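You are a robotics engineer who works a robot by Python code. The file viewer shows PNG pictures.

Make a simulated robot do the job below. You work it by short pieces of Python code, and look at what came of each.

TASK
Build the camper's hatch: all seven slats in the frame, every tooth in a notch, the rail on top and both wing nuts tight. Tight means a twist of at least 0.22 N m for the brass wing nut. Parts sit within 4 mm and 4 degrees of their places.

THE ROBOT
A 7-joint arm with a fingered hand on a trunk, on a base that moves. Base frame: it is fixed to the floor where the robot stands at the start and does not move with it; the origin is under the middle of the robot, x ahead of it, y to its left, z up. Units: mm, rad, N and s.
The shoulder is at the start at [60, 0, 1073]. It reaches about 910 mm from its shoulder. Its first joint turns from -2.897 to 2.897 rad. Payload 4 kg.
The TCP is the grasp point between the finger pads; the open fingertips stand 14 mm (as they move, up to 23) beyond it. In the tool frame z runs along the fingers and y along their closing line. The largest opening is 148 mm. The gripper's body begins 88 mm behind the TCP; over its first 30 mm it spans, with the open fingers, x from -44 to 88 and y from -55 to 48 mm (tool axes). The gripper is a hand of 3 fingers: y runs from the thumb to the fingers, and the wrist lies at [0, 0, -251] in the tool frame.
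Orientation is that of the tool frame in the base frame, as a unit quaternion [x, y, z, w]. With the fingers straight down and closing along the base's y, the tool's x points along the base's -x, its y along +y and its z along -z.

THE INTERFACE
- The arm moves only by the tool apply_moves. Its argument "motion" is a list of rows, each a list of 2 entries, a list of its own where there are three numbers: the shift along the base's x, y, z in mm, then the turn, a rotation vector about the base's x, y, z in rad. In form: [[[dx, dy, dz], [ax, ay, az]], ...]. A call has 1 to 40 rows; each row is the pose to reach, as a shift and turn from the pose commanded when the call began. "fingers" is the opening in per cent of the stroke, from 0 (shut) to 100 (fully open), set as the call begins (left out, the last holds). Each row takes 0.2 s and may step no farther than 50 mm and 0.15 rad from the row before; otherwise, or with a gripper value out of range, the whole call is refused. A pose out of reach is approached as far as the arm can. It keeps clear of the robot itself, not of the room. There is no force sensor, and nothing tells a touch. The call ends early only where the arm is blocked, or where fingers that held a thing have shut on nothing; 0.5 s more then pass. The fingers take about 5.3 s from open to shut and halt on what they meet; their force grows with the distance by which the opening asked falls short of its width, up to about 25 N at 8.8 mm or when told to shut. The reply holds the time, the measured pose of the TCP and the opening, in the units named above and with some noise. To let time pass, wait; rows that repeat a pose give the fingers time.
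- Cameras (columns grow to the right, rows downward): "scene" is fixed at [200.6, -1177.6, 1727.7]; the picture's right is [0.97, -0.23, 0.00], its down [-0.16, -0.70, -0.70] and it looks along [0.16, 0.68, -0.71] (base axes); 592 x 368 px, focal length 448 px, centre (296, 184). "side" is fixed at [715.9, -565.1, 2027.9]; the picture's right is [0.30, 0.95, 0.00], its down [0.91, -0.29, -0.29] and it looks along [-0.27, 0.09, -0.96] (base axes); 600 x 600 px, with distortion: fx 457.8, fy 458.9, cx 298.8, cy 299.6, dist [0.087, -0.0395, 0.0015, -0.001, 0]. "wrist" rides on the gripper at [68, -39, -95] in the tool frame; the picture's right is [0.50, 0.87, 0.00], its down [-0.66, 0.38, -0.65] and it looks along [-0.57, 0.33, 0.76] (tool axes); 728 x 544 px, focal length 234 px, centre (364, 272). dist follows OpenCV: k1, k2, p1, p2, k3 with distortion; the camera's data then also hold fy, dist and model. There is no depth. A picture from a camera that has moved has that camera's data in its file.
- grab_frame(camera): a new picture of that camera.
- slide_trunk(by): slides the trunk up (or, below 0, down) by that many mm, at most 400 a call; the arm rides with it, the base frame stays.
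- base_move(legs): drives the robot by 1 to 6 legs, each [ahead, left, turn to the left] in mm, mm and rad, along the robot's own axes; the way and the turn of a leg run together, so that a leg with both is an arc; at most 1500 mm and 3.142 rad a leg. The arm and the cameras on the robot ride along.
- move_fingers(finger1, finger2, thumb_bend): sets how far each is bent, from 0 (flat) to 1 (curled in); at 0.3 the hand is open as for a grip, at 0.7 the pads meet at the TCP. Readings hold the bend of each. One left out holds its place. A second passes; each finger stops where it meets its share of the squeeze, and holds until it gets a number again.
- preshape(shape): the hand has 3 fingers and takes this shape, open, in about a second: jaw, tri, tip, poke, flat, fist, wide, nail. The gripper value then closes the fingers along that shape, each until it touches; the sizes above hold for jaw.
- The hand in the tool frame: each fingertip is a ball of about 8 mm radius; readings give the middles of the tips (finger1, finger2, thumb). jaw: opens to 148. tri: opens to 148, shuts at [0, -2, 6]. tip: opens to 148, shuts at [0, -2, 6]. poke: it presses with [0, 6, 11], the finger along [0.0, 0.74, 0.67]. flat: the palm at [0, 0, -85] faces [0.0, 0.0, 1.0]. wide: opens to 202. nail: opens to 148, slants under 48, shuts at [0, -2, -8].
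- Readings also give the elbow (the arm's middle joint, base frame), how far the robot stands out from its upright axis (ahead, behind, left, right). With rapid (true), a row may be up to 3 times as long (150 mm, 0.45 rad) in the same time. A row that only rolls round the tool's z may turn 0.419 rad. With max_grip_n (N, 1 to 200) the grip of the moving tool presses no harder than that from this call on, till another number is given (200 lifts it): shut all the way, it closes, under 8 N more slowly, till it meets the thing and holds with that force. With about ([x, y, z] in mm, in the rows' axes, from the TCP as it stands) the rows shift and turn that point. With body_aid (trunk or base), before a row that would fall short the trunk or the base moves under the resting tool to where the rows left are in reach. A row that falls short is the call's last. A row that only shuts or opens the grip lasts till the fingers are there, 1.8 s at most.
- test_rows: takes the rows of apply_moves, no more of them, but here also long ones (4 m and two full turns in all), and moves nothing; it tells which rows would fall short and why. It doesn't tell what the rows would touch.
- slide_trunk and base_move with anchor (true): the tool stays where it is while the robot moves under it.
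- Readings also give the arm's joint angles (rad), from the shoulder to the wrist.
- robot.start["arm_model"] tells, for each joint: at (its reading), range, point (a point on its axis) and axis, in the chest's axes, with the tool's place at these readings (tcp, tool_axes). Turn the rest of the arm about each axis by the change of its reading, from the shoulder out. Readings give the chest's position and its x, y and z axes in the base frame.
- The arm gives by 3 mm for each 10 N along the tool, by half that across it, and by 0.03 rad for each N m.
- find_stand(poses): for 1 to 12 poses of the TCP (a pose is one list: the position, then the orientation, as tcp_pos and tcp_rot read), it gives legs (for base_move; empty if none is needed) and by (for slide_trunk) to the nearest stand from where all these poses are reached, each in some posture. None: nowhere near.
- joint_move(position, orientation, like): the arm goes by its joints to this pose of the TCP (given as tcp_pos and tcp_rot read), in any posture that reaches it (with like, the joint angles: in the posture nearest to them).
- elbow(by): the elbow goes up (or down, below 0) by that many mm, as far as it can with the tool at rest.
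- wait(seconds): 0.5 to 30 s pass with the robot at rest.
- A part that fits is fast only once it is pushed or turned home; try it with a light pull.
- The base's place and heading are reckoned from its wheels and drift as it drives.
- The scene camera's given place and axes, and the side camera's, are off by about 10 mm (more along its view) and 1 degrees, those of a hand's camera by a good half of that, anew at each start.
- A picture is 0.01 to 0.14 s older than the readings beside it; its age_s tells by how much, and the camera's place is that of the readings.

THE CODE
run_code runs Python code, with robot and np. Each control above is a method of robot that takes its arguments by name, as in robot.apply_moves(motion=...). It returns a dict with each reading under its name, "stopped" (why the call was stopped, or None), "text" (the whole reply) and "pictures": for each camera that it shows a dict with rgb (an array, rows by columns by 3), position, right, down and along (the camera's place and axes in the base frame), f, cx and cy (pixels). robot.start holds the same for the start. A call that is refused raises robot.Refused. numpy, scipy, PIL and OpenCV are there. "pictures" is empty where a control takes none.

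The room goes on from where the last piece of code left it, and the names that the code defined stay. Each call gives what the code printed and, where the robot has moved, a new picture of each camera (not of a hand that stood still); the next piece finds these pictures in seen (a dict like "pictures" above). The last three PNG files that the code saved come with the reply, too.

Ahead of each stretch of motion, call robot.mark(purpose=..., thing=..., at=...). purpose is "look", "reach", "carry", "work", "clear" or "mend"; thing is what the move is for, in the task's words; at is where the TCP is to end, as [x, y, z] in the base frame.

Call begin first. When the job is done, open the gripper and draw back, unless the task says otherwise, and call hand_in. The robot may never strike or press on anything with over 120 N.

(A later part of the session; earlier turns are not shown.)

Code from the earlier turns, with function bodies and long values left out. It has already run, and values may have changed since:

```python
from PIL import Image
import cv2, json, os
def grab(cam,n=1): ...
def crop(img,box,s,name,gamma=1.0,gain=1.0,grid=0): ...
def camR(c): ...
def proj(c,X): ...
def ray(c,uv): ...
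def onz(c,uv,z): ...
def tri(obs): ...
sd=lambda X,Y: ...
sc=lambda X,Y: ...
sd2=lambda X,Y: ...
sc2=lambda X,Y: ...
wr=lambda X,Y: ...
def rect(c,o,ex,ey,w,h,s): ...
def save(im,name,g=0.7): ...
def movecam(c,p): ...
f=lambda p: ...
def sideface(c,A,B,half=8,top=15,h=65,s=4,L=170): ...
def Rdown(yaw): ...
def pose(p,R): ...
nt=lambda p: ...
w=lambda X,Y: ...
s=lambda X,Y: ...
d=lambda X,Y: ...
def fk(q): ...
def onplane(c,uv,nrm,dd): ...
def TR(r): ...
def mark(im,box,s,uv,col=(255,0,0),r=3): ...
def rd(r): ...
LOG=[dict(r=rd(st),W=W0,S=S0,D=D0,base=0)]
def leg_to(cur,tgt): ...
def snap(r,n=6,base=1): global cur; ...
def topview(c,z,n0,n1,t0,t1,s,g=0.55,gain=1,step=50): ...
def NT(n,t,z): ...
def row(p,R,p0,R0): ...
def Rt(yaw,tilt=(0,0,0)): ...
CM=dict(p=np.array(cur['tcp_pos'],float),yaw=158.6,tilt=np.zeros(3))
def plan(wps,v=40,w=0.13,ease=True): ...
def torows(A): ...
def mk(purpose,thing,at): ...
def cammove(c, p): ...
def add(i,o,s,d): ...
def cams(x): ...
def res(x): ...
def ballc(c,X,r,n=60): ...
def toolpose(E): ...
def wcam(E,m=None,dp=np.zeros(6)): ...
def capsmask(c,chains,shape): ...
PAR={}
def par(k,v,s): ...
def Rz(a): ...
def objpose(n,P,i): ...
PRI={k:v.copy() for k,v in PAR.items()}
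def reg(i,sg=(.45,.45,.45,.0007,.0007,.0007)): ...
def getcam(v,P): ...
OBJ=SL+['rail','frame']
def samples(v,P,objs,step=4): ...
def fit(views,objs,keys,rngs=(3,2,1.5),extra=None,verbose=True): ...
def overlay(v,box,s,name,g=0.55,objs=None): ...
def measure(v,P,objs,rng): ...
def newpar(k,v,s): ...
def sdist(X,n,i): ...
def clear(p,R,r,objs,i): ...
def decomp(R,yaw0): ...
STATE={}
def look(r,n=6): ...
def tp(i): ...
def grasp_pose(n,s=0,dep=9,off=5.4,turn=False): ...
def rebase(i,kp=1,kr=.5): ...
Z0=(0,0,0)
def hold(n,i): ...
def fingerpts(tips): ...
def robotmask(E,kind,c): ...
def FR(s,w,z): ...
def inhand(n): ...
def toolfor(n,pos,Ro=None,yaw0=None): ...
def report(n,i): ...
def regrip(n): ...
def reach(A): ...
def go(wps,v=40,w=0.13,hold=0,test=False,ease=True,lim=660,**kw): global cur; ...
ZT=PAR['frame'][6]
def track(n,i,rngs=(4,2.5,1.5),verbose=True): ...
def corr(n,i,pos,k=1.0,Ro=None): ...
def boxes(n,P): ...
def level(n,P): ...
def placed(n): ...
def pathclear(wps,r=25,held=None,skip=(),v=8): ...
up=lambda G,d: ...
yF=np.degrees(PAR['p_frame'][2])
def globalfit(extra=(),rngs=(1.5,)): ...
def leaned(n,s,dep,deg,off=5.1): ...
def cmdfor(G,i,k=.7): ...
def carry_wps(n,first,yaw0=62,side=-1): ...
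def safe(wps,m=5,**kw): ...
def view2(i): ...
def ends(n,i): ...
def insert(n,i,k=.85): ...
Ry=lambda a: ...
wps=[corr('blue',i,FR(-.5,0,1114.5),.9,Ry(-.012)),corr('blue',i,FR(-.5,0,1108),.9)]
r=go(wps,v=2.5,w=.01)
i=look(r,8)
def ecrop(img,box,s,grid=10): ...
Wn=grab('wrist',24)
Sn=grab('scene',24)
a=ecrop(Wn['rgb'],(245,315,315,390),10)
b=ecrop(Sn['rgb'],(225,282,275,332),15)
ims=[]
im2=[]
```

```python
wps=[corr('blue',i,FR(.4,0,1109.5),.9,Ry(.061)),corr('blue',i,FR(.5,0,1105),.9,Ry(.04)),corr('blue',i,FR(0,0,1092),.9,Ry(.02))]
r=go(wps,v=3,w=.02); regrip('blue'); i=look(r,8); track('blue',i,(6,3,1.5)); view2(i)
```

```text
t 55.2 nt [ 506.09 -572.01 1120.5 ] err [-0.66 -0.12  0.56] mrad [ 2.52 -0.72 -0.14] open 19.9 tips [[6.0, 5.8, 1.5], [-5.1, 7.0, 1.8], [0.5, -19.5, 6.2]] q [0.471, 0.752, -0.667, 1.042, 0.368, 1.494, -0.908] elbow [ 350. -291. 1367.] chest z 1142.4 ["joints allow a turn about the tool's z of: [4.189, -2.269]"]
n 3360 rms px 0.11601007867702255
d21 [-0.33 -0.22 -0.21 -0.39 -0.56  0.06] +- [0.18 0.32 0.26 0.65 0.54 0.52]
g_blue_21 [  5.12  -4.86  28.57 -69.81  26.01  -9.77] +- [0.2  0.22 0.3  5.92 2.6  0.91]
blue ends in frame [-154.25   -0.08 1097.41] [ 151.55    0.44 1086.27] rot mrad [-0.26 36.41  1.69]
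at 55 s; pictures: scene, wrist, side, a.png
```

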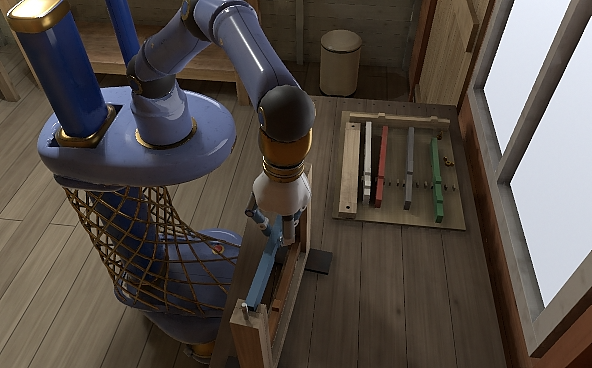

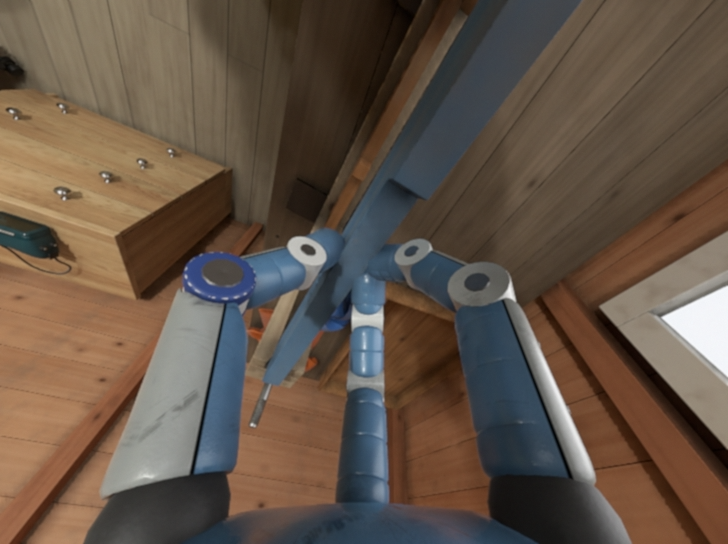

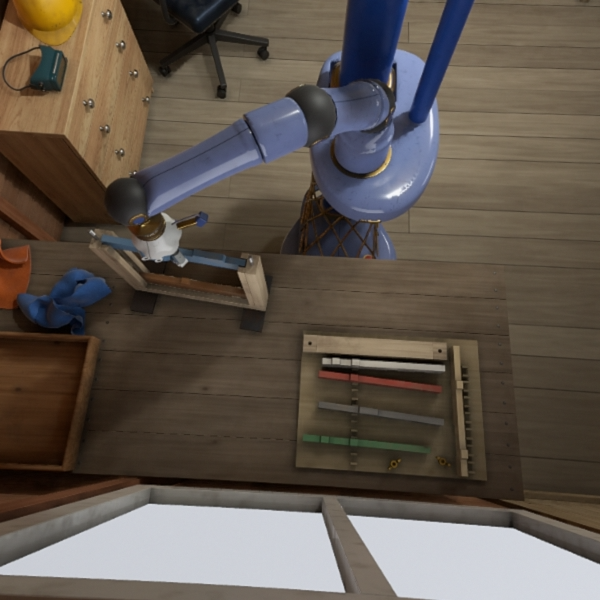

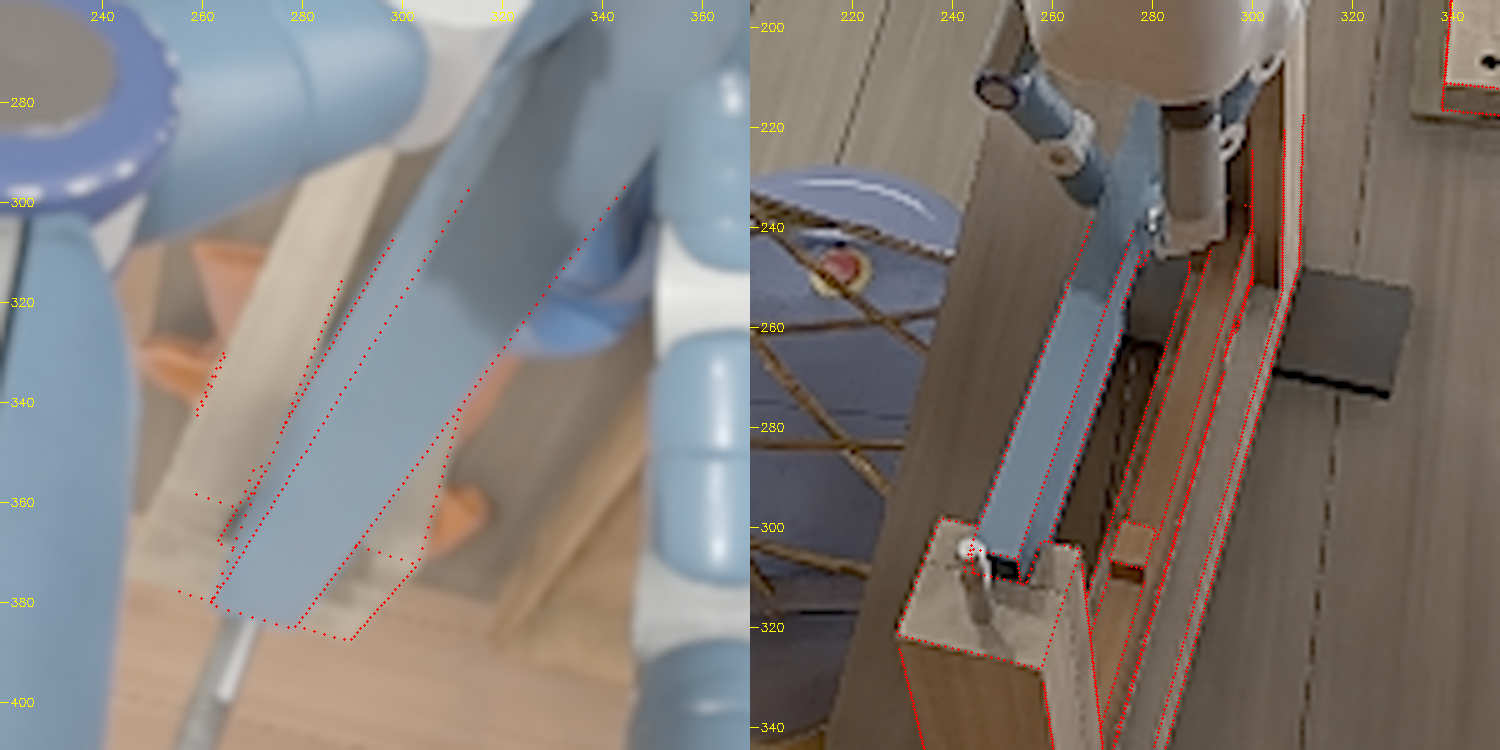

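```python
def slide(n,i,mid=True):
    zl=level(n,PAR); A,B=ends(n,i); z0=(A[2]+B[2])/2
    if mid and z0-zl>120:
        r=go([corr(n,i,FR(0,0,z0-15),.6),corr(n,i,FR(0,0,(z0+zl)/2),.6)],v=13); regrip(n); i=look(r,6); track(n,i,(6,3,1.5),False)
        A,B=ends(n,i)
        if abs(A[2]-B[2])>22: view2(i); raise RuntimeError('tilted')
        wps=[]
    else: wps=[corr(n,i,FR(0,0,z0-12),.6)] if z0-zl>25 else []
    r=go(wps+[corr(n,i,FR(0,0,zl-1),.6)],v=13); regrip(n); i=look(r,6); track(n,i,(6,3,1.5),False); print('level',zl)
    overlay(('W',i),(200,0,620,420),2,'a.png',0.5); return i
mk('carry','blue slat',FR(0,0,935))
i=slide('blue',i)
```

```text
t 57.5 nt [ 507.77 -570.51 1027.2 ] err [1.51 0.55 0.11] mrad [-0.43  1.66  0.57] open 19.9 tips [[6.0, 5.8, 1.5], [-5.1, 7.0, 1.8], [0.5, -19.5, 6.2]] q [0.463, 0.834, -0.644, 1.203, 0.431, 1.297, -0.953] elbow [ 365. -297. 1350.] chest z 1142.1 ["joints allow a turn about the tool's z of: [4.189, -2.269]"]
blue ends in frame [-152.81   -0.38 1000.18] [153.18  -0.6  997.48] rot mrad [ 4.82  8.84 -0.74]
t 59.8 nt [ 506.25 -571.3   934.6 ] err [0.43 0.41 1.06] mrad [ 1.13 -0.6  -0.97] open 19.9 tips [[6.0, 5.8, 1.5], [-5.1, 7.0, 1.8], [-0.2, -17.2, 6.3]] q [0.496, 0.944, -0.574, 1.285, 0.478, 1.11, -0.988] elbow [ 382. -313. 1314.] chest z 1142.2 ["joints allow a turn about the tool's z of: [4.363, -2.793]"]
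blue ends in frame [-152.84    0.8   907.  ] [153.16   0.42 906.59] rot mrad [ 2.84  1.36 -1.26]
level 906.3210365521173
at 60 s; pictures: scene, wrist, side, a.png
```

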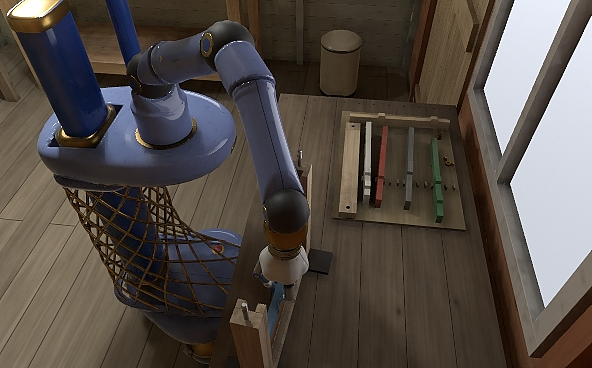

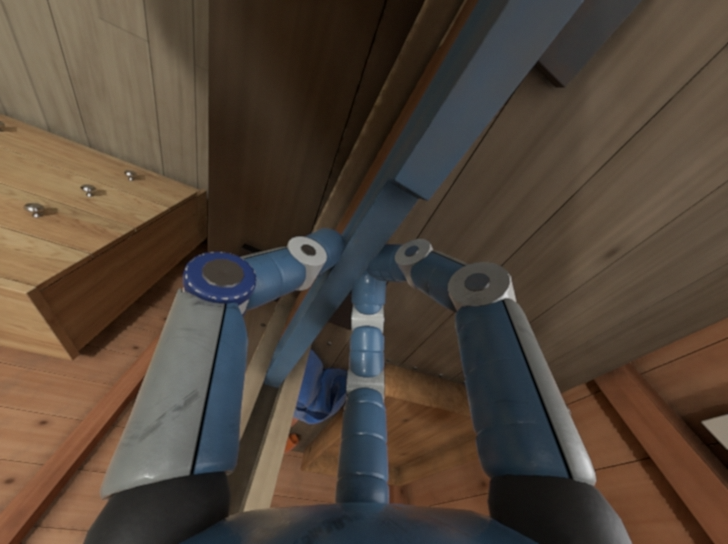

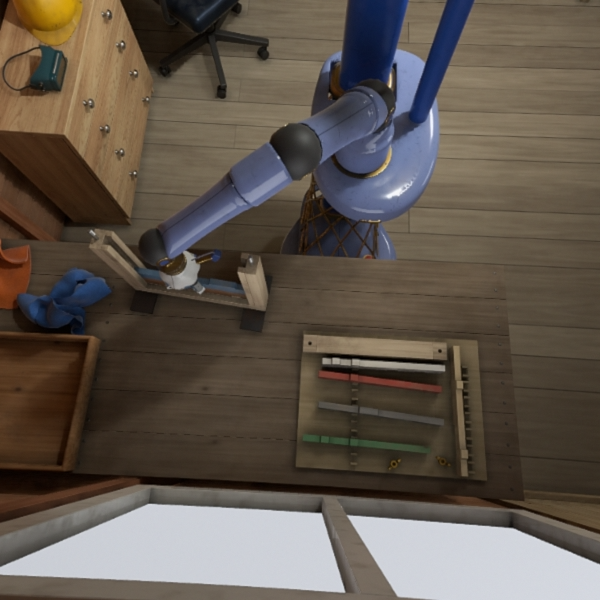

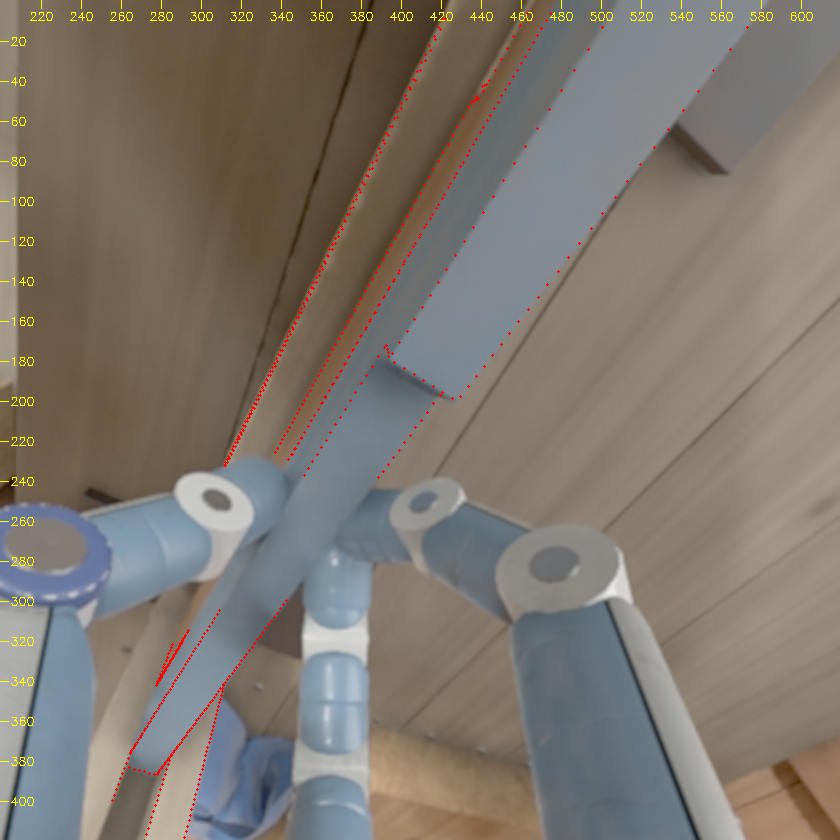

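```python
def release(n,f=28):
    placed(n); mk('clear',n+' slat',CM['p']+[0,0,45]); return go([(CM['p']+[0,0,1.5],None,None)],fingers=f)
G=leaned('pine',-4,13,8.5); print(nt(G[0]))
r=release('blue')
wps=[(CM['p']+[0,0,45],None,None),(FR(15,-85,1045),yF,Z0),(FR(160,-140,1070),50,Z0),(NT(700,-100,1040),10,G[2]*.5),up(G,80),up(G,36)]
safe(wps+[G],m=2,r=28)
mk('reach','pine slat',G[0])
r=go(wps,v=38); i=look(r)
def checkpick(n,i,G):
    k='p_%s_%d'%(n,i); newpar(k,PAR[STATE.get(n,'p_'+n)].copy(),[2,2,.01]); STATE[n]=k; LOG[i]['state'][n]=k
    fit([('W',i),('S',i),('D',i)],OBJ,['d%d'%i,k],rngs=(4,2,1.5)); print('moved',PAR[k]-PRI[k])
    p,R=tp(i); y,t=decomp(R,G[1]); print(nt(p-G[0]),y-G[1],1000*(t-G[2])); overlay(('W',i),(100,0,728,420),1.6,'a.png',0.5)
checkpick('pine',i,G); overlay(('S',i),(210,135,350,368),4,'b.png',0.6)
```

```text
[769.   101.52 861.53]
t 60.5 nt [ 506.48 -571.33  934.4 ] err [ 0.63  0.31 -0.64] mrad [ 1.83  2.14 -0.93] open 22.4 tips [[7.8, 8.8, 2.9], [-7.4, 8.6, 2.1], [-0.6, -20.7, 6.4]] q [0.494, 0.944, -0.574, 1.285, 0.476, 1.11, -0.986] elbow [ 382. -313. 1314.] chest z 1142.1 ["joints allow a turn about the tool's z of: [4.363, -2.793]"]
clear {'brown': (16.3, 0.01), 'blue': (4.6, 0.01), 'pine': (3.8, 1.0), 'red': (6.0, 1.0), 'grey': (8.4, 1.0), 'white': (28.3, 1.0)} reach 649.9
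27 reach 649.0 every row is in reach
fingertips at the last pose, as now bent (base frame): [[761.0, -190.0, 860.0], [746.0, -184.0, 859.0], [764.0, -158.0, 856.0]]
t 66.4 nt [767.79  99.19 897.4 ] err [-1.96 -1.74 -0.13] mrad [ 2.88  1.3  -1.75] open 41.4 tips [[25.1, 14.6, 5.8], [-24.2, 13.4, 6.2], [-0.4, -28.6, 5.9]] q [-0.642, 1.319, -0.757, 0.681, 0.733, 1.173, 1.745] elbow [ 422.   22. 1196.] chest z 1142.1 ["joints allow a turn about the tool's z of: [1.222, -5.061]"]
n 3804 rms px 0.10788199717810133
d24 [-0.37 -0.47 -0.62  0.03  0.45 -0.67] +- [0.07 0.09 0.08 0.49 0.52 0.34]
p_pine_24 [ 761.8  -175.09 -358.96] +- [0.12 0.1  0.67]
moved [ 0.48 -0.1   0.  ]
[-2.01 -2.98 35.67] -0.11788551749524956 [1.58 1.83 0.  ]
at 66 s; pictures: scene, wrist, side, a.png, b.png
```

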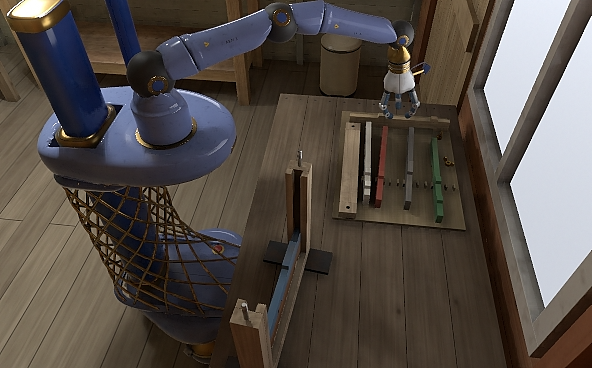

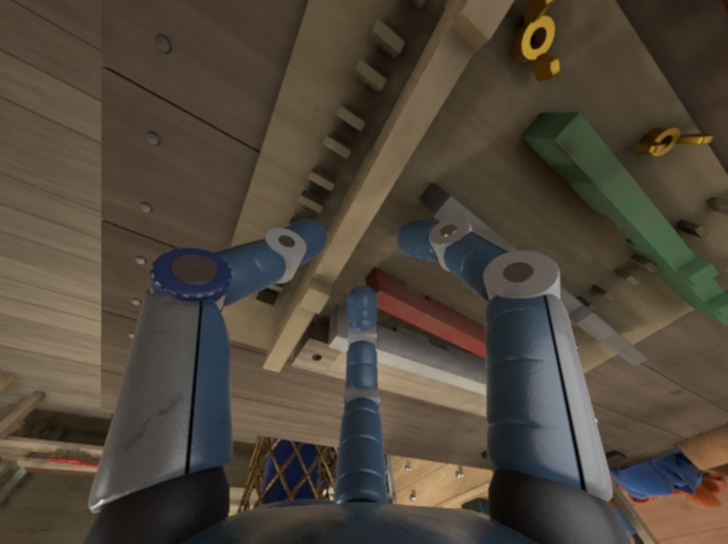

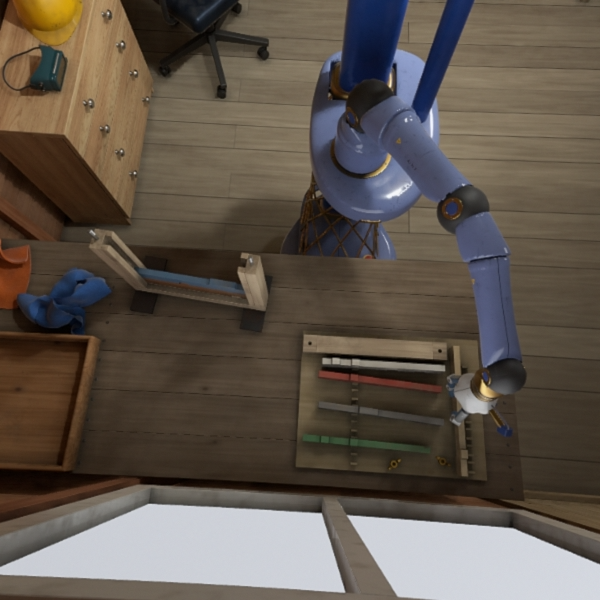

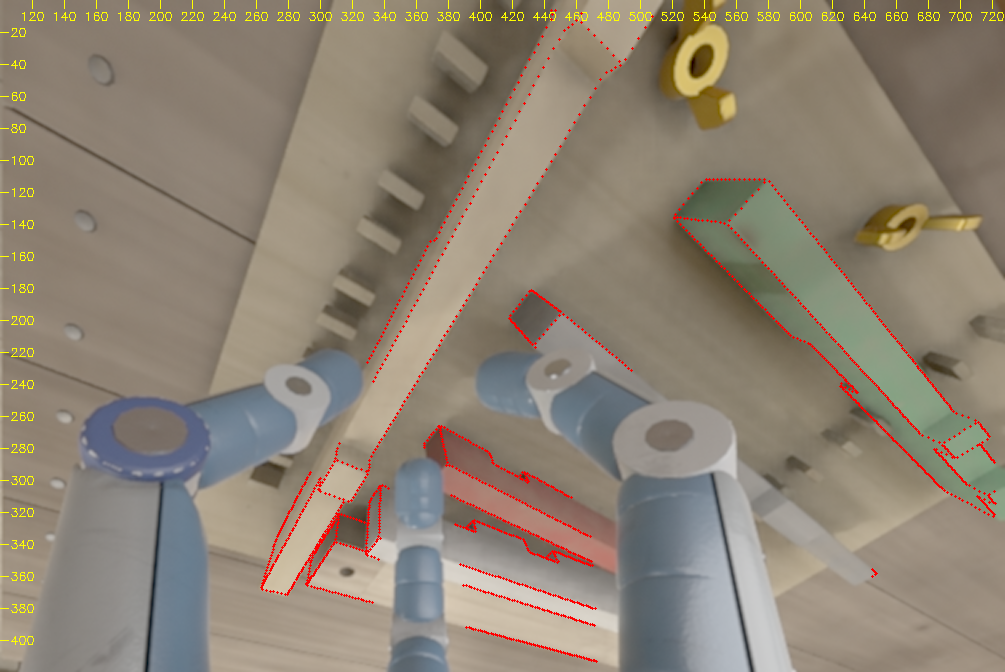

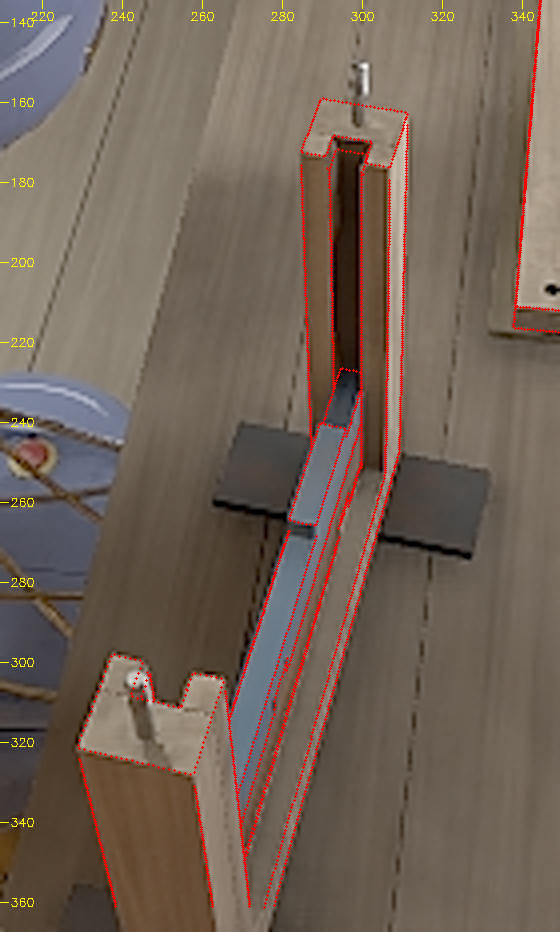

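```python
def release(n,f=28):
    placed(n); mk('clear',n+' slat',CM['p']+[0,0,45]); return go([(CM['p'],None,None)],fingers=f)
def pick(n,i,G,lift=60,k=.6,f=0):
    Gc=cmdfor(G,i,k); h=CM['p'][2]-Gc[0][2]
    mk('reach',n+' slat',G[0]); r=go([up(Gc,h*.6),Gc],v=12)
    r=go([Gc],fingers=f); i=look(r); fit([('W',i)],[m for m in OBJ if m!=n],['d%d'%i],rngs=(3,1.5),verbose=False); print(nt(tp(i)[0]-G[0]))
    mk('carry',n+' slat',FR(0,0,level(n,PAR)+30))
    r=go([up(Gc,lift)],v=15); hold(n,i); i=look(r); track(n,i,(5,3,1.5)); print(PRI['g_'+n])
    overlay(('W',i),(200,0,620,420),2,'a.png',0.5); return i
i=pick('pine',i,G)
```

```text
t 67.7 nt [768.94 103.48 860.9 ] err [-1.12  0.62 -0.83] mrad [ 3.64  0.37 -2.91] open 41.4 tips [[25.1, 14.6, 5.8], [-24.2, 13.4, 6.2], [-0.4, -28.6, 5.9]] q [-0.623, 1.393, -0.74, 0.625, 0.737, 1.14, 1.768] elbow [ 426.   20. 1179.] chest z 1142.1 ["joints allow a turn about the tool's z of: [1.222, -5.061]"]
t 69.6 nt [768.91 103.57 860.7 ] err [-1.12  0.72 -1.03] mrad [ 3.64  0.37 -2.91] open 18.7 tips [[4.8, 6.5, 1.5], [-5.7, 6.2, 1.3], [-0.6, -17.8, 4.7]] q [-0.625, 1.393, -0.74, 0.625, 0.737, 1.14, 1.768] elbow [ 426.   20. 1179.] chest z 1142.1 ["joints allow a turn about the tool's z of: [1.222, -5.061]"]
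[ 0.4   0.6  -0.24]
t 71.1 nt [770.09 104.66 922.1 ] err [0.38 1.32 0.37] mrad [ 3.64  0.37 -2.91] open 18.7 tips [[4.8, 6.5, 1.5], [-5.7, 6.2, 1.3], [-0.6, -17.8, 4.7]] q [-0.625, 1.304, -0.749, 0.616, 0.703, 1.23, 1.778] elbow [ 421.   13. 1204.] chest z 1142.1 ["joints allow a turn about the tool's z of: [1.222, -5.061]"]
n 3711 rms px 0.10268367068456415
d26 [-0.07 -0.4  -0.34  0.62  0.24 -0.43] +- [0.09 0.13 0.12 0.54 0.56 0.38]
g_pine [  0.27  -4.72  29.55 -46.62   3.18   8.56] +- [0.2  0.13 0.17 3.24 1.65 0.74]
pine ends in frame [685.78 -37.63 891.71] [ 719.78 -341.73  892.91] rot mrad [  -39.17    29.3  -1459.28]
[ 0.47 -4.53 30.64  0.    0.    0.  ]
at 71 s; pictures: scene, wrist, side, a.png
```

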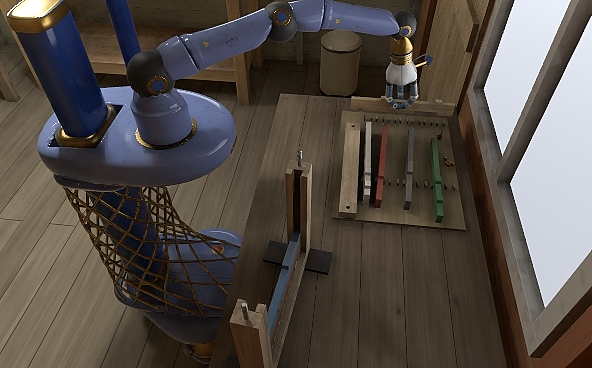

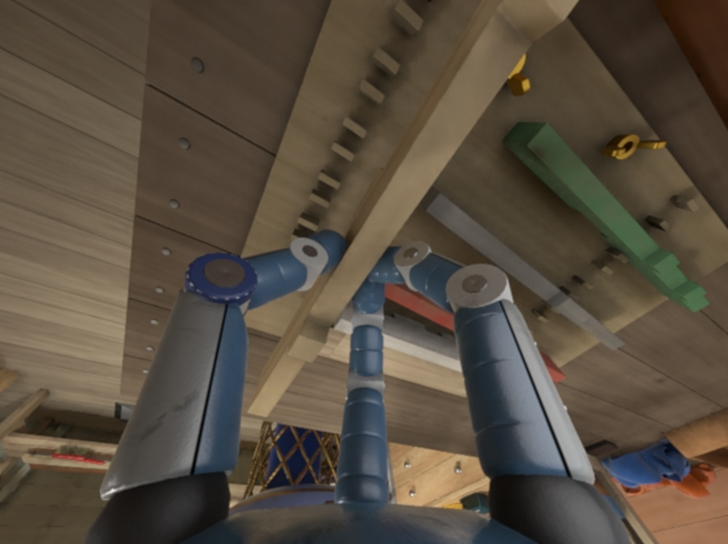

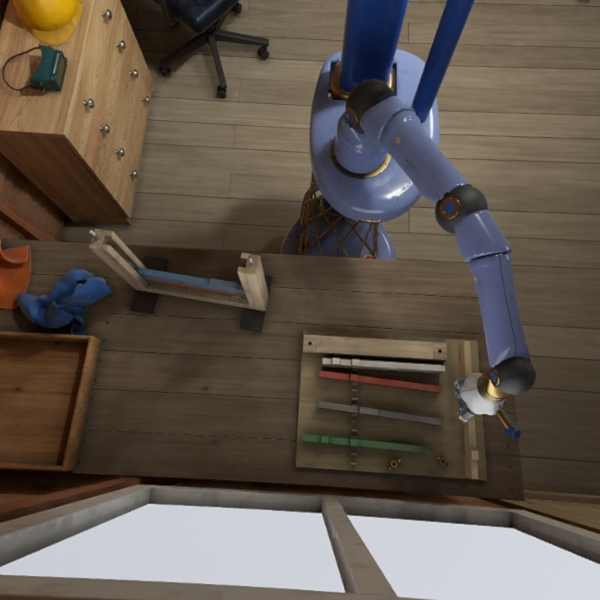

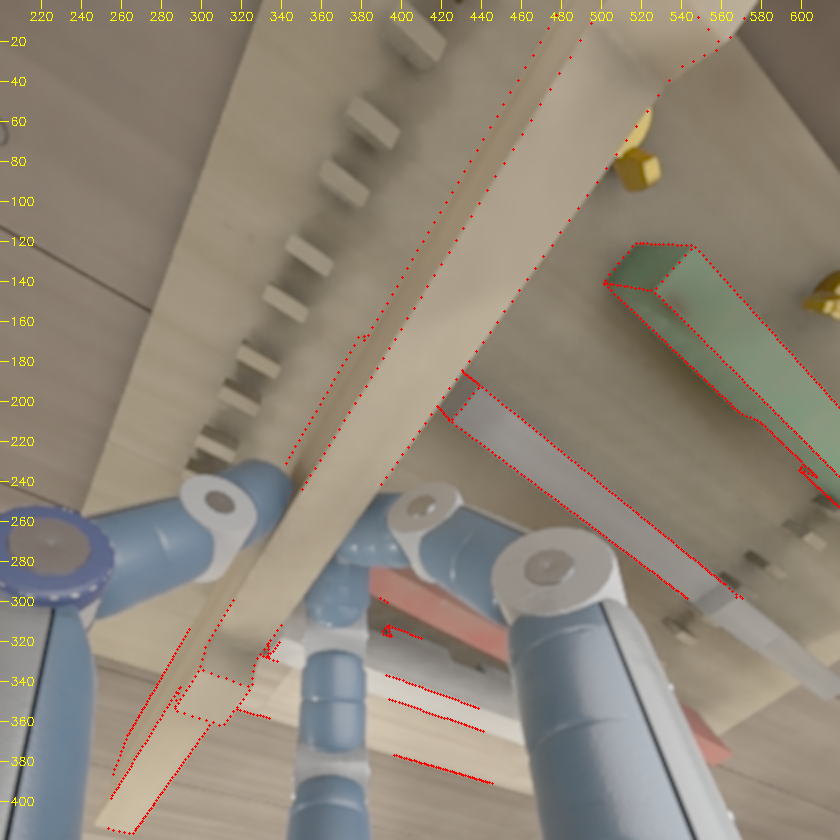

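```python
TH=.045
def carry_wps(n,first,yaw0=62,side=-1):
    return first+[toolfor(n,FR(125,side*58,ZT+24),Ry(TH),yaw0),toolfor(n,FR(1,side*25,ZT+21),Ry(TH),yaw0),toolfor(n,FR(-2,side*1.5,ZT+14),Ry(TH),yaw0)]
wps=carry_wps('pine',[(NT(720,40,1010),-5,None),(NT(620,-170,1130),45,G[2]*.3)])
safe(wps,held='pine',r=16)
r=go(wps,v=32,w=.1); regrip('pine'); i=look(r,8); track('pine',i,(5,3,1.5)); view2(i)
```

```text
clear {'white': (35.8, 0.01), 'frame': (7.2, 1.0), 'stud1': (12.2, 0.99), 'stud-1': (8.3, 0.99)} reach 661.1
24 reach 660.0 every row is in reach
fingertips at the last pose, as now bent (base frame): [[280.0, -713.0, 1160.0], [275.0, -723.0, 1159.0], [255.0, -706.0, 1157.0]]
t 77.3 nt [ 506.06 -571.91 1162.1 ] err [-1.01  0.11  0.79] mrad [-0.14  0.29 -3.84] open 18.3 tips [[4.8, 6.5, 1.5], [-3.7, 6.9, 2.4], [-0.6, -17.8, 4.7]] q [0.59, 0.838, -0.709, 0.756, 0.527, 1.778, -0.948] elbow [ 344. -328. 1348.] chest z 1142.0 ["joints allow a turn about the tool's z of: [4.014, -2.269]"]
n 3360 rms px 0.12459773406001443
d27 [ 0.27  0.44 -0.18  0.01 -0.75  1.  ] +- [0.15 0.21 0.22 0.56 0.45 0.41]
g_pine_27 [  0.07  -4.91  29.4  -40.41   3.27   9.43] +- [0.32 0.08 0.23 2.49 1.79 0.73]
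pine ends in frame [-155.27    0.69 1139.96] [ 150.41    0.12 1125.95] rot mrad [ 5.1  45.81 -1.98]
at 77 s; pictures: scene, wrist, side, a.png
```

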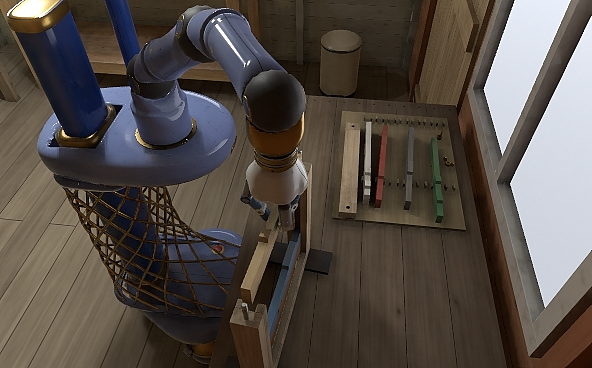

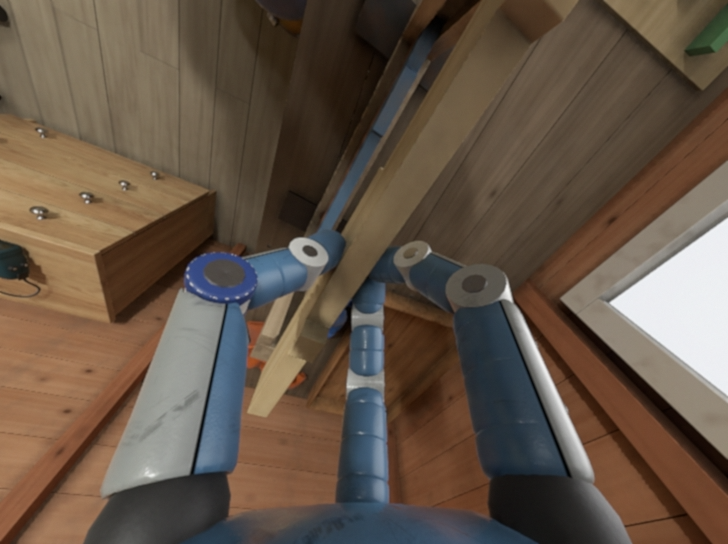

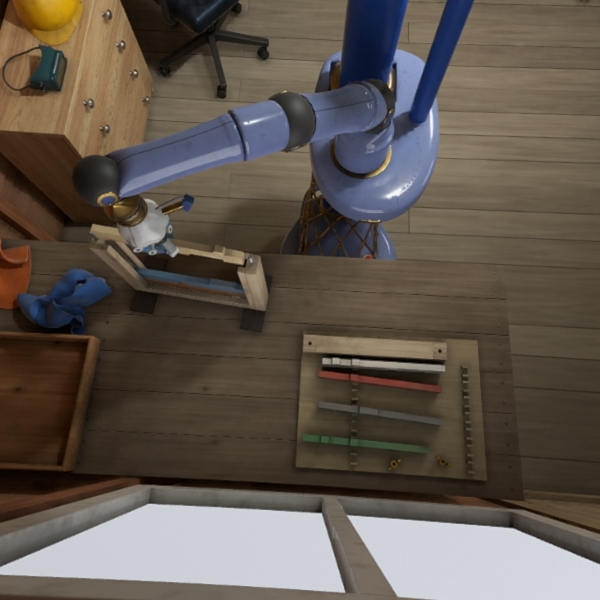

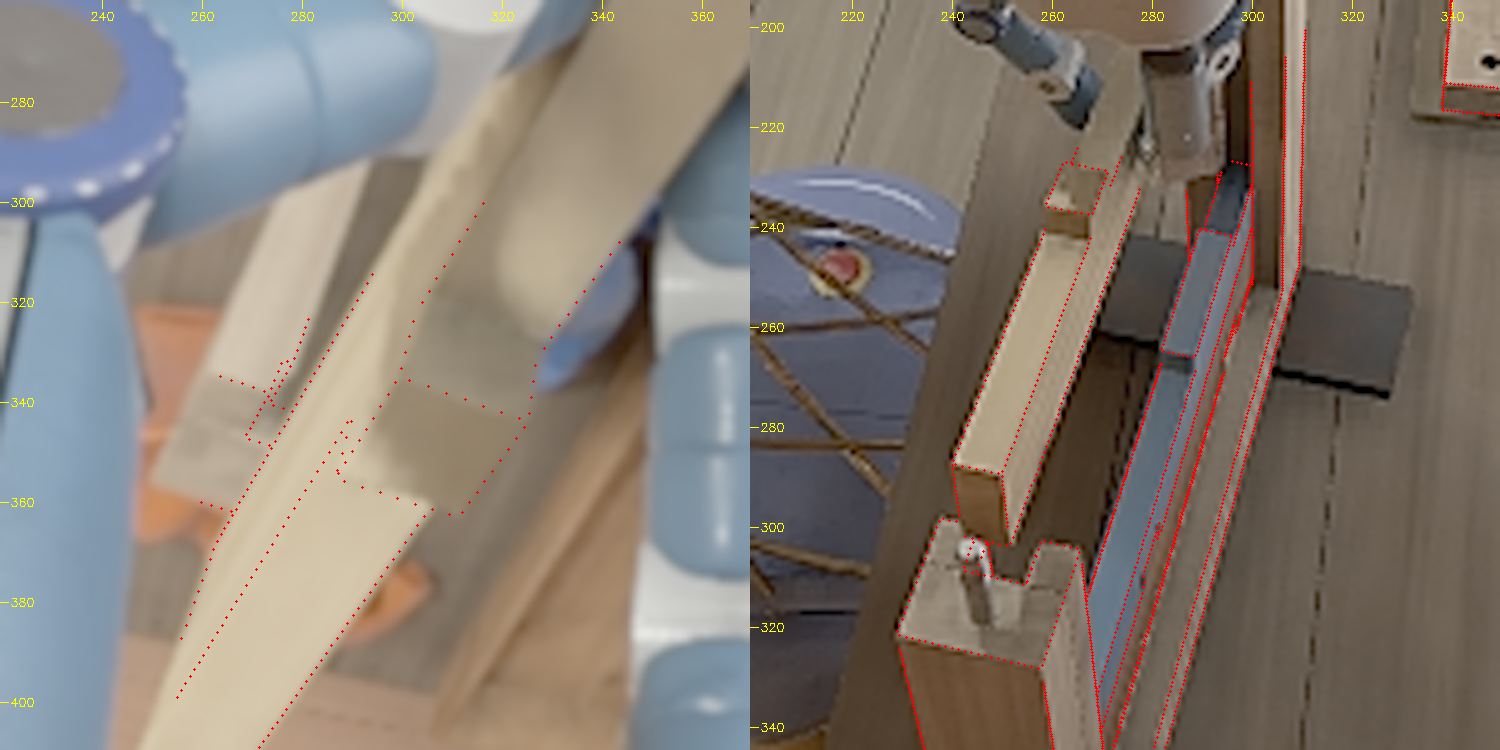

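```python
def enter(n,i,k=.5,push=1.8):
    zl=level(n,PAR)
    wps=[corr(n,i,FR(-2,0,ZT+3),k,Ry(TH)),corr(n,i,FR(push,0,ZT+1),k,Ry(TH*.85)),corr(n,i,FR(push-.3,0,ZT-6),k,Ry(0)),corr(n,i,FR(.3,0,ZT-11),k),corr(n,i,FR(0,0,max(ZT-24,zl+10)),k)]
    r=go(wps,v=3.5,w=.016); regrip(n); i=look(r,6); track(n,i,(6,3,1.5),False); view2(i)
    A,B=ends(n,i)
    if abs(A[2]-B[2])>16 or max(A[2],B[2])>ZT-12: raise RuntimeError('not in')
    return i
i=enter('pine',i); i=slide('pine',i)
```

```text
t 80.5 nt [ 506.49 -572.5  1122.  ] err [-0.73 -1.77 -0.73] mrad [ 2.17  3.56 -1.13] open 18.3 tips [[4.8, 6.5, 1.5], [-3.7, 6.9, 2.4], [-0.6, -17.8, 4.7]] q [0.588, 0.857, -0.681, 0.85, 0.541, 1.707, -0.976] elbow [ 347. -332. 1340.] chest z 1142.0 ["joints allow a turn about the tool's z of: [4.189, -2.269]"]
pine ends in frame [-153.35   -0.58 1093.71] [ 152.65   -0.43 1094.47] rot mrad [ 4.44 -2.47  0.53]
t 82.4 nt [ 507.3  -570.69 1045.2 ] err [ 1.23 -0.81  0.45] mrad [ 5.3   2.85 -0.08] open 18.3 tips [[4.8, 6.5, 1.5], [-3.7, 6.9, 2.4], [-0.6, -17.8, 4.7]] q [0.552, 0.885, -0.651, 1.052, 0.541, 1.496, -1.025] elbow [ 363. -324. 1332.] chest z 1142.0 ["joints allow a turn about the tool's z of: [4.189, -2.269]"]
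pine ends in frame [-153.03   -0.29 1015.96] [ 152.97   -0.53 1016.55] rot mrad [ 3.02 -1.92 -0.79]
t 84.3 nt [ 506.32 -570.64  966.9 ] err [ 0.81 -0.29  1.28] mrad [ 4.77  5.34 -0.92] open 18.3 tips [[5.0, 8.7, 1.5], [-3.7, 6.9, 2.4], [-0.6, -17.8, 4.7]] q [0.538, 0.967, -0.637, 1.162, 0.592, 1.328, -1.075] elbow [ 374. -328. 1310.] chest z 1142.9 ["joints allow a turn about the tool's z of: [4.363, -2.618]"]
pine ends in frame [-152.78    0.76  939.25] [153.22   0.63 938.8 ] rot mrad [ 4.11  1.48 -0.43]
level 937.9497675357868
at 84 s; pictures: scene, wrist, side, a.png
```

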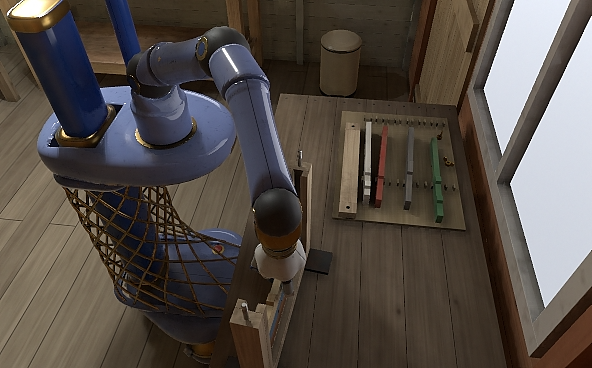

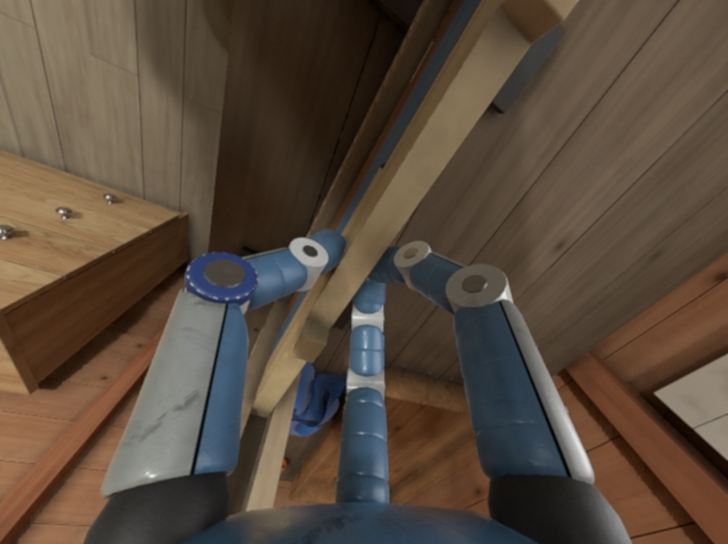

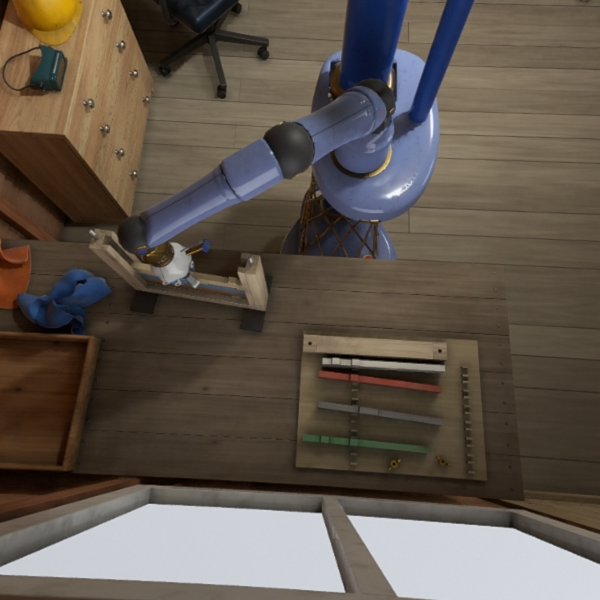

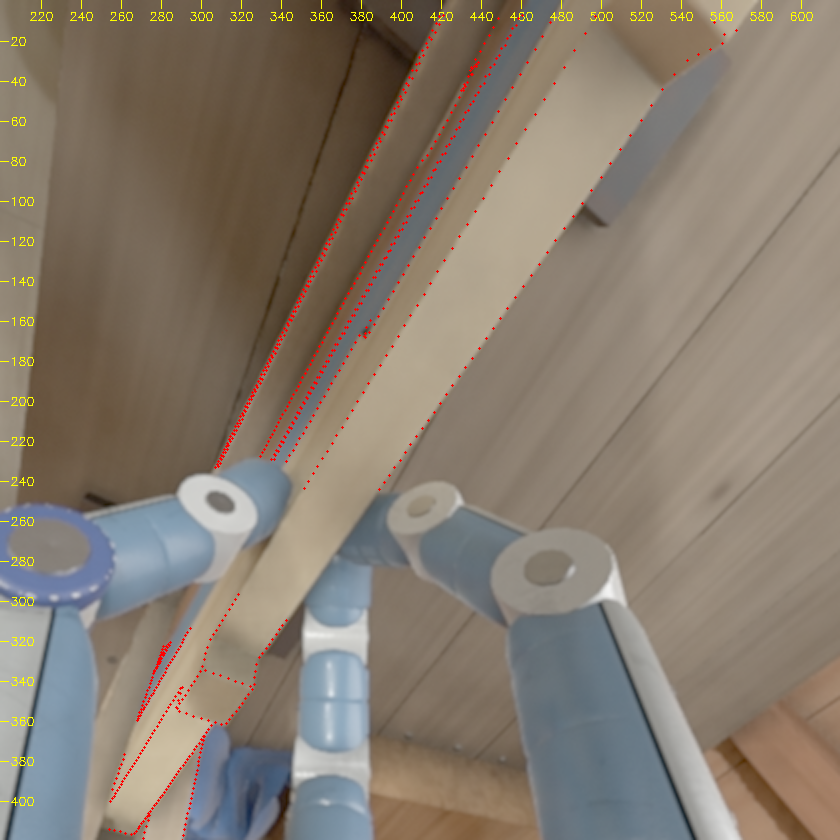

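```python
for dep in (10,11.5):
  for r_,off in ((23,6),(24,7)):
    G=leaned('red',-2,dep,0,off); print(dep,r_,clear(G[0],Rt(*G[1:]),r_,['white','red'],0))
G=leaned('red',-2,10.5,0,6)
r=release('pine',22)
wps=[(CM['p']+[0,0,45],None,None),(FR(15,-85,1055),yF,Z0),(FR(160,-140,1050),yF,Z0),(NT(700,-230,990),G[1],Z0),up(G,65),up(G,34)]
safe(wps,m=.5,r=24)
mk('reach','red slat',G[0])
r=go(wps,v=38); i=look(r); checkpick('red',i,G); overlay(('S',i),(210,135,350,368),4,'b.png',0.6)
```

```text
10 23 {'white': [44.7, 42.0, 0.4], 'red': [2.2, 2.2, 1.7]}
10 24 {'white': [46.2, 43.4, 0.6], 'red': [3.7, 3.7, 1.7]}
11.5 23 {'white': [44.7, 42.0, -0.2], 'red': [2.2, 2.2, 1.7]}
11.5 24 {'white': [46.2, 43.4, -0.1], 'red': [3.7, 3.7, 1.7]}
t 85.7 nt [ 506.15 -571.02  965.5 ] err [ 0.51 -0.59 -0.12] mrad [ 4.77  5.34 -0.92] open 32.3 tips [[21.1, 11.9, 5.2], [-20.1, 11.9, 6.1], [0.4, -25.1, 5.9]] q [0.538, 0.97, -0.635, 1.164, 0.592, 1.325, -1.077] elbow [ 376. -326. 1311.] chest z 1142.8 ["joints allow a turn about the tool's z of: [4.363, -2.618]"]
clear {'blue': (20.3, 0.01), 'pine': (2.2, 0.01), 'white': (15.7, 1.0), 'red': (17.8, 1.0)} reach 631.9
20 reach 632.0 every row is in reach
fingertips at the last pose, as now bent (base frame): [[667.0, -328.0, 889.0], [650.0, -365.0, 888.0], [625.0, -331.0, 888.0]]
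t 90.4 nt [724.68 -88.43 894.5 ] err [-1.09  1.48  0.42] mrad [ 1.69  1.07 -2.12] open 31.6 tips [[21.2, 12.1, 6.2], [-20.1, 11.9, 6.1], [0.4, -25.1, 5.9]] q [-0.428, 1.08, -0.588, 1.159, 0.597, 1.068, -0.129] elbow [ 428.  -48. 1276.] chest z 1142.6 ["joints allow a turn about the tool's z of: [3.316, -3.665]"]
n 3325 rms px 0.1140164920713364
d31 [ 0.32 -0.46 -0.2   0.29  0.63 -0.43] +- [0.06 0.1  0.05 0.45 0.42 0.24]
p_red_31 [ 642.64 -337.   1133.84] +- [0.13 0.26 0.63]
moved [0.03 0.03 0.  ]
[-1.86  0.6  34.41] -0.1403512023437088 [2.75 1.3  0.  ]
at 90 s; pictures: scene, wrist, side, a.png, b.png
```

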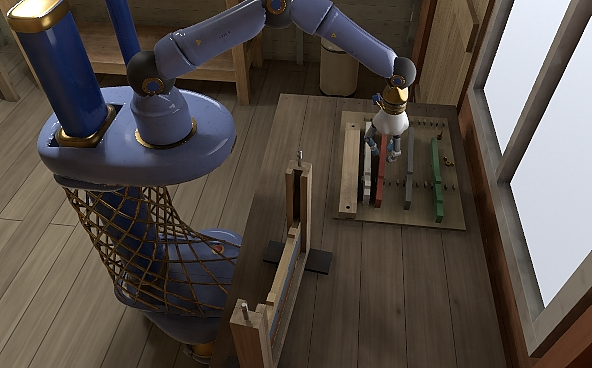

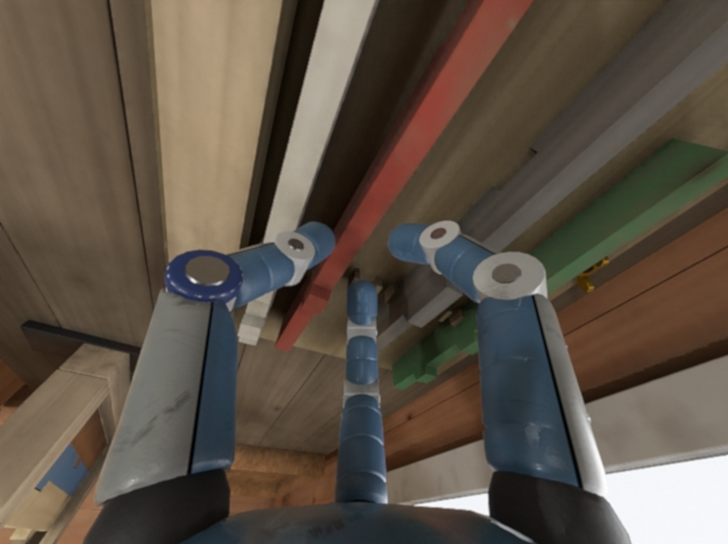

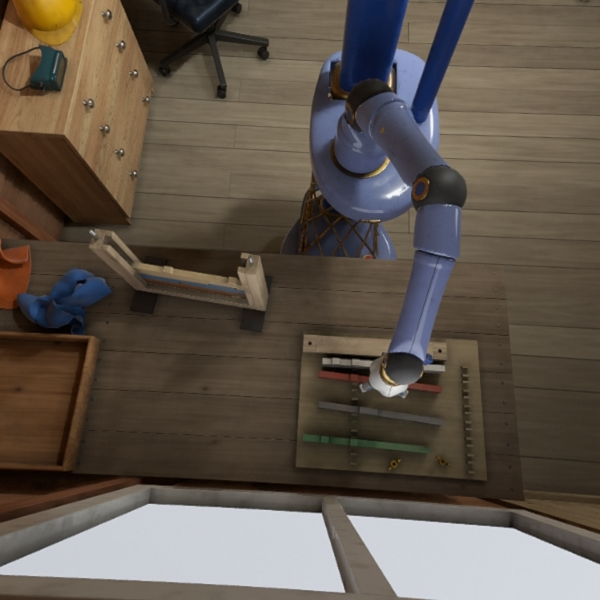

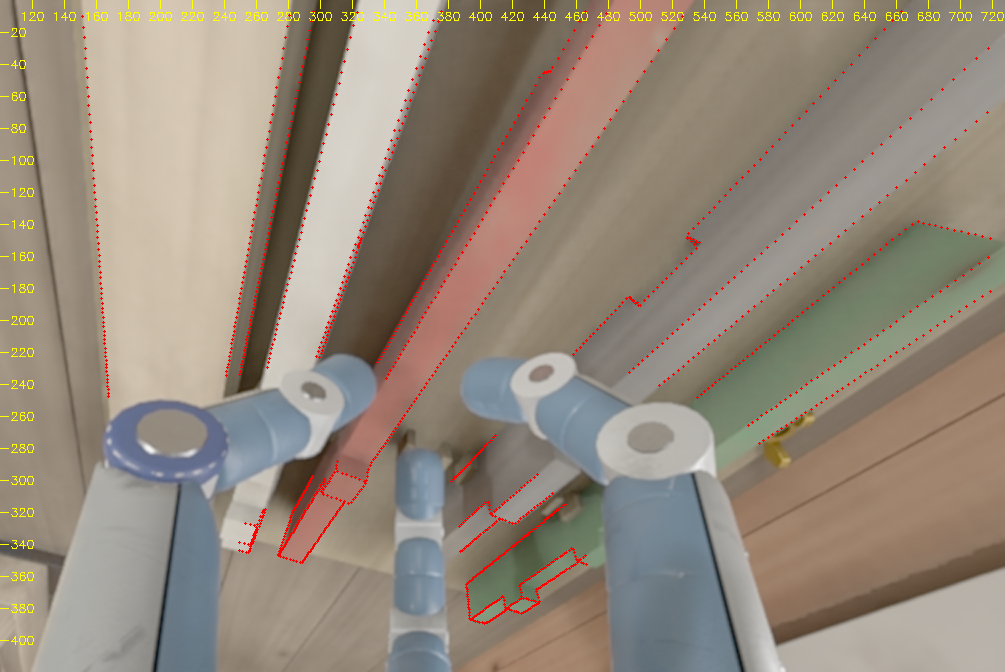

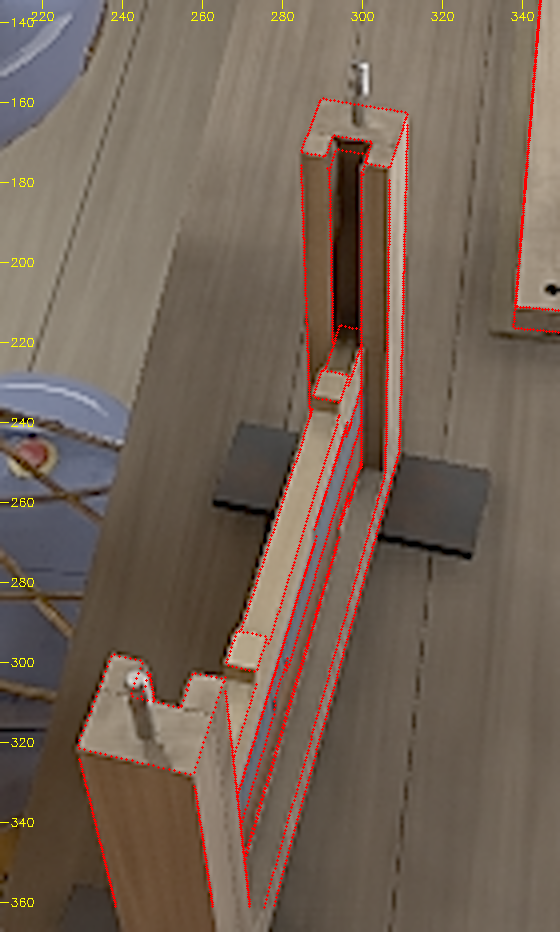

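```python
def pick(n,i,G,lift=60,k=.6,f=0,**kw):
    Gc=cmdfor(G,i,k); h=CM['p'][2]-Gc[0][2]
    mk('reach',n+' slat',G[0]); r=go([up(Gc,h*.7),Gc],v=11,**kw)
    r=go([Gc],fingers=f); i=look(r); fit([('W',i)],[m for m in OBJ if m!=n],['d%d'%i],rngs=(3,1.5),verbose=False); print(nt(tp(i)[0]-G[0]))
    mk('carry',n+' slat',FR(0,0,level(n,PAR)+30))
    r=go([up(Gc,lift)],v=15); hold(n,i); i=look(r); track(n,i,(5,3,1.5)); print(PRI['g_'+n])
    overlay(('W',i),(200,0,620,420),2,'a.png',0.5); return i
G=leaned('red',-2,11,0,5.8)
i=pick('red',i,G,fingers=19.5)
```

```text
t 92.0 nt [727.49 -89.07 860.8 ] err [0.54 0.5  1.46] mrad [ 6.1   1.24 -3.69] open 28.6 tips [[19.2, 11.4, 5.2], [-20.2, 10.7, 5.9], [0.4, -21.8, 6.1]] q [-0.422, 1.152, -0.593, 1.14, 0.642, 1.03, -0.148] elbow [ 438.  -48. 1256.] chest z 1143.1 ["joints allow a turn about the tool's z of: [3.316, -3.491]"]
t 94.1 nt [725.96 -89.55 859.7 ] err [-1.06  0.6   0.36] mrad [ 6.1   1.24 -3.69] open 17.2 tips [[8.5, 5.9, 2.9], [-3.2, 6.2, 4.1], [0.7, -19.1, 4.7]] q [-0.422, 1.15, -0.593, 1.143, 0.642, 1.028, -0.15] elbow [ 436.  -48. 1255.] chest z 1143.0 ["joints allow a turn about the tool's z of: [3.316, -3.491]"]
[-0.07 -0.96  0.14]
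t 95.7 nt [726.59 -90.38 920.6 ] err [-0.76 -0.4   1.26] mrad [ 3.34  1.85 -3.69] open 17.0 tips [[8.5, 5.9, 2.9], [-2.7, 6.0, 3.5], [0.7, -19.1, 4.7]] q [-0.433, 1.051, -0.616, 1.141, 0.595, 1.119, -0.127] elbow [ 427.  -51. 1286.] chest z 1143.0 ["joints allow a turn about the tool's z of: [3.316, -3.491]"]
n 3182 rms px 0.1194533342726161
d33 [-0.02  0.34 -0.36  0.5   0.55 -0.73] +- [0.07 0.1  0.06 0.53 0.46 0.24]
g_red [ 3.38 -5.33 27.81 42.01 -4.4   8.43] +- [ 0.82  0.48  0.67 20.15  5.45  5.49]
red ends in frame [ 349.63 -167.84  892.94] [ 655.36 -155.17  891.35] rot mrad [40.66  6.06 41.29]
[ 2.88 -5.73 28.69  0.    0.    0.  ]
at 96 s; pictures: scene, wrist, side, a.png
```

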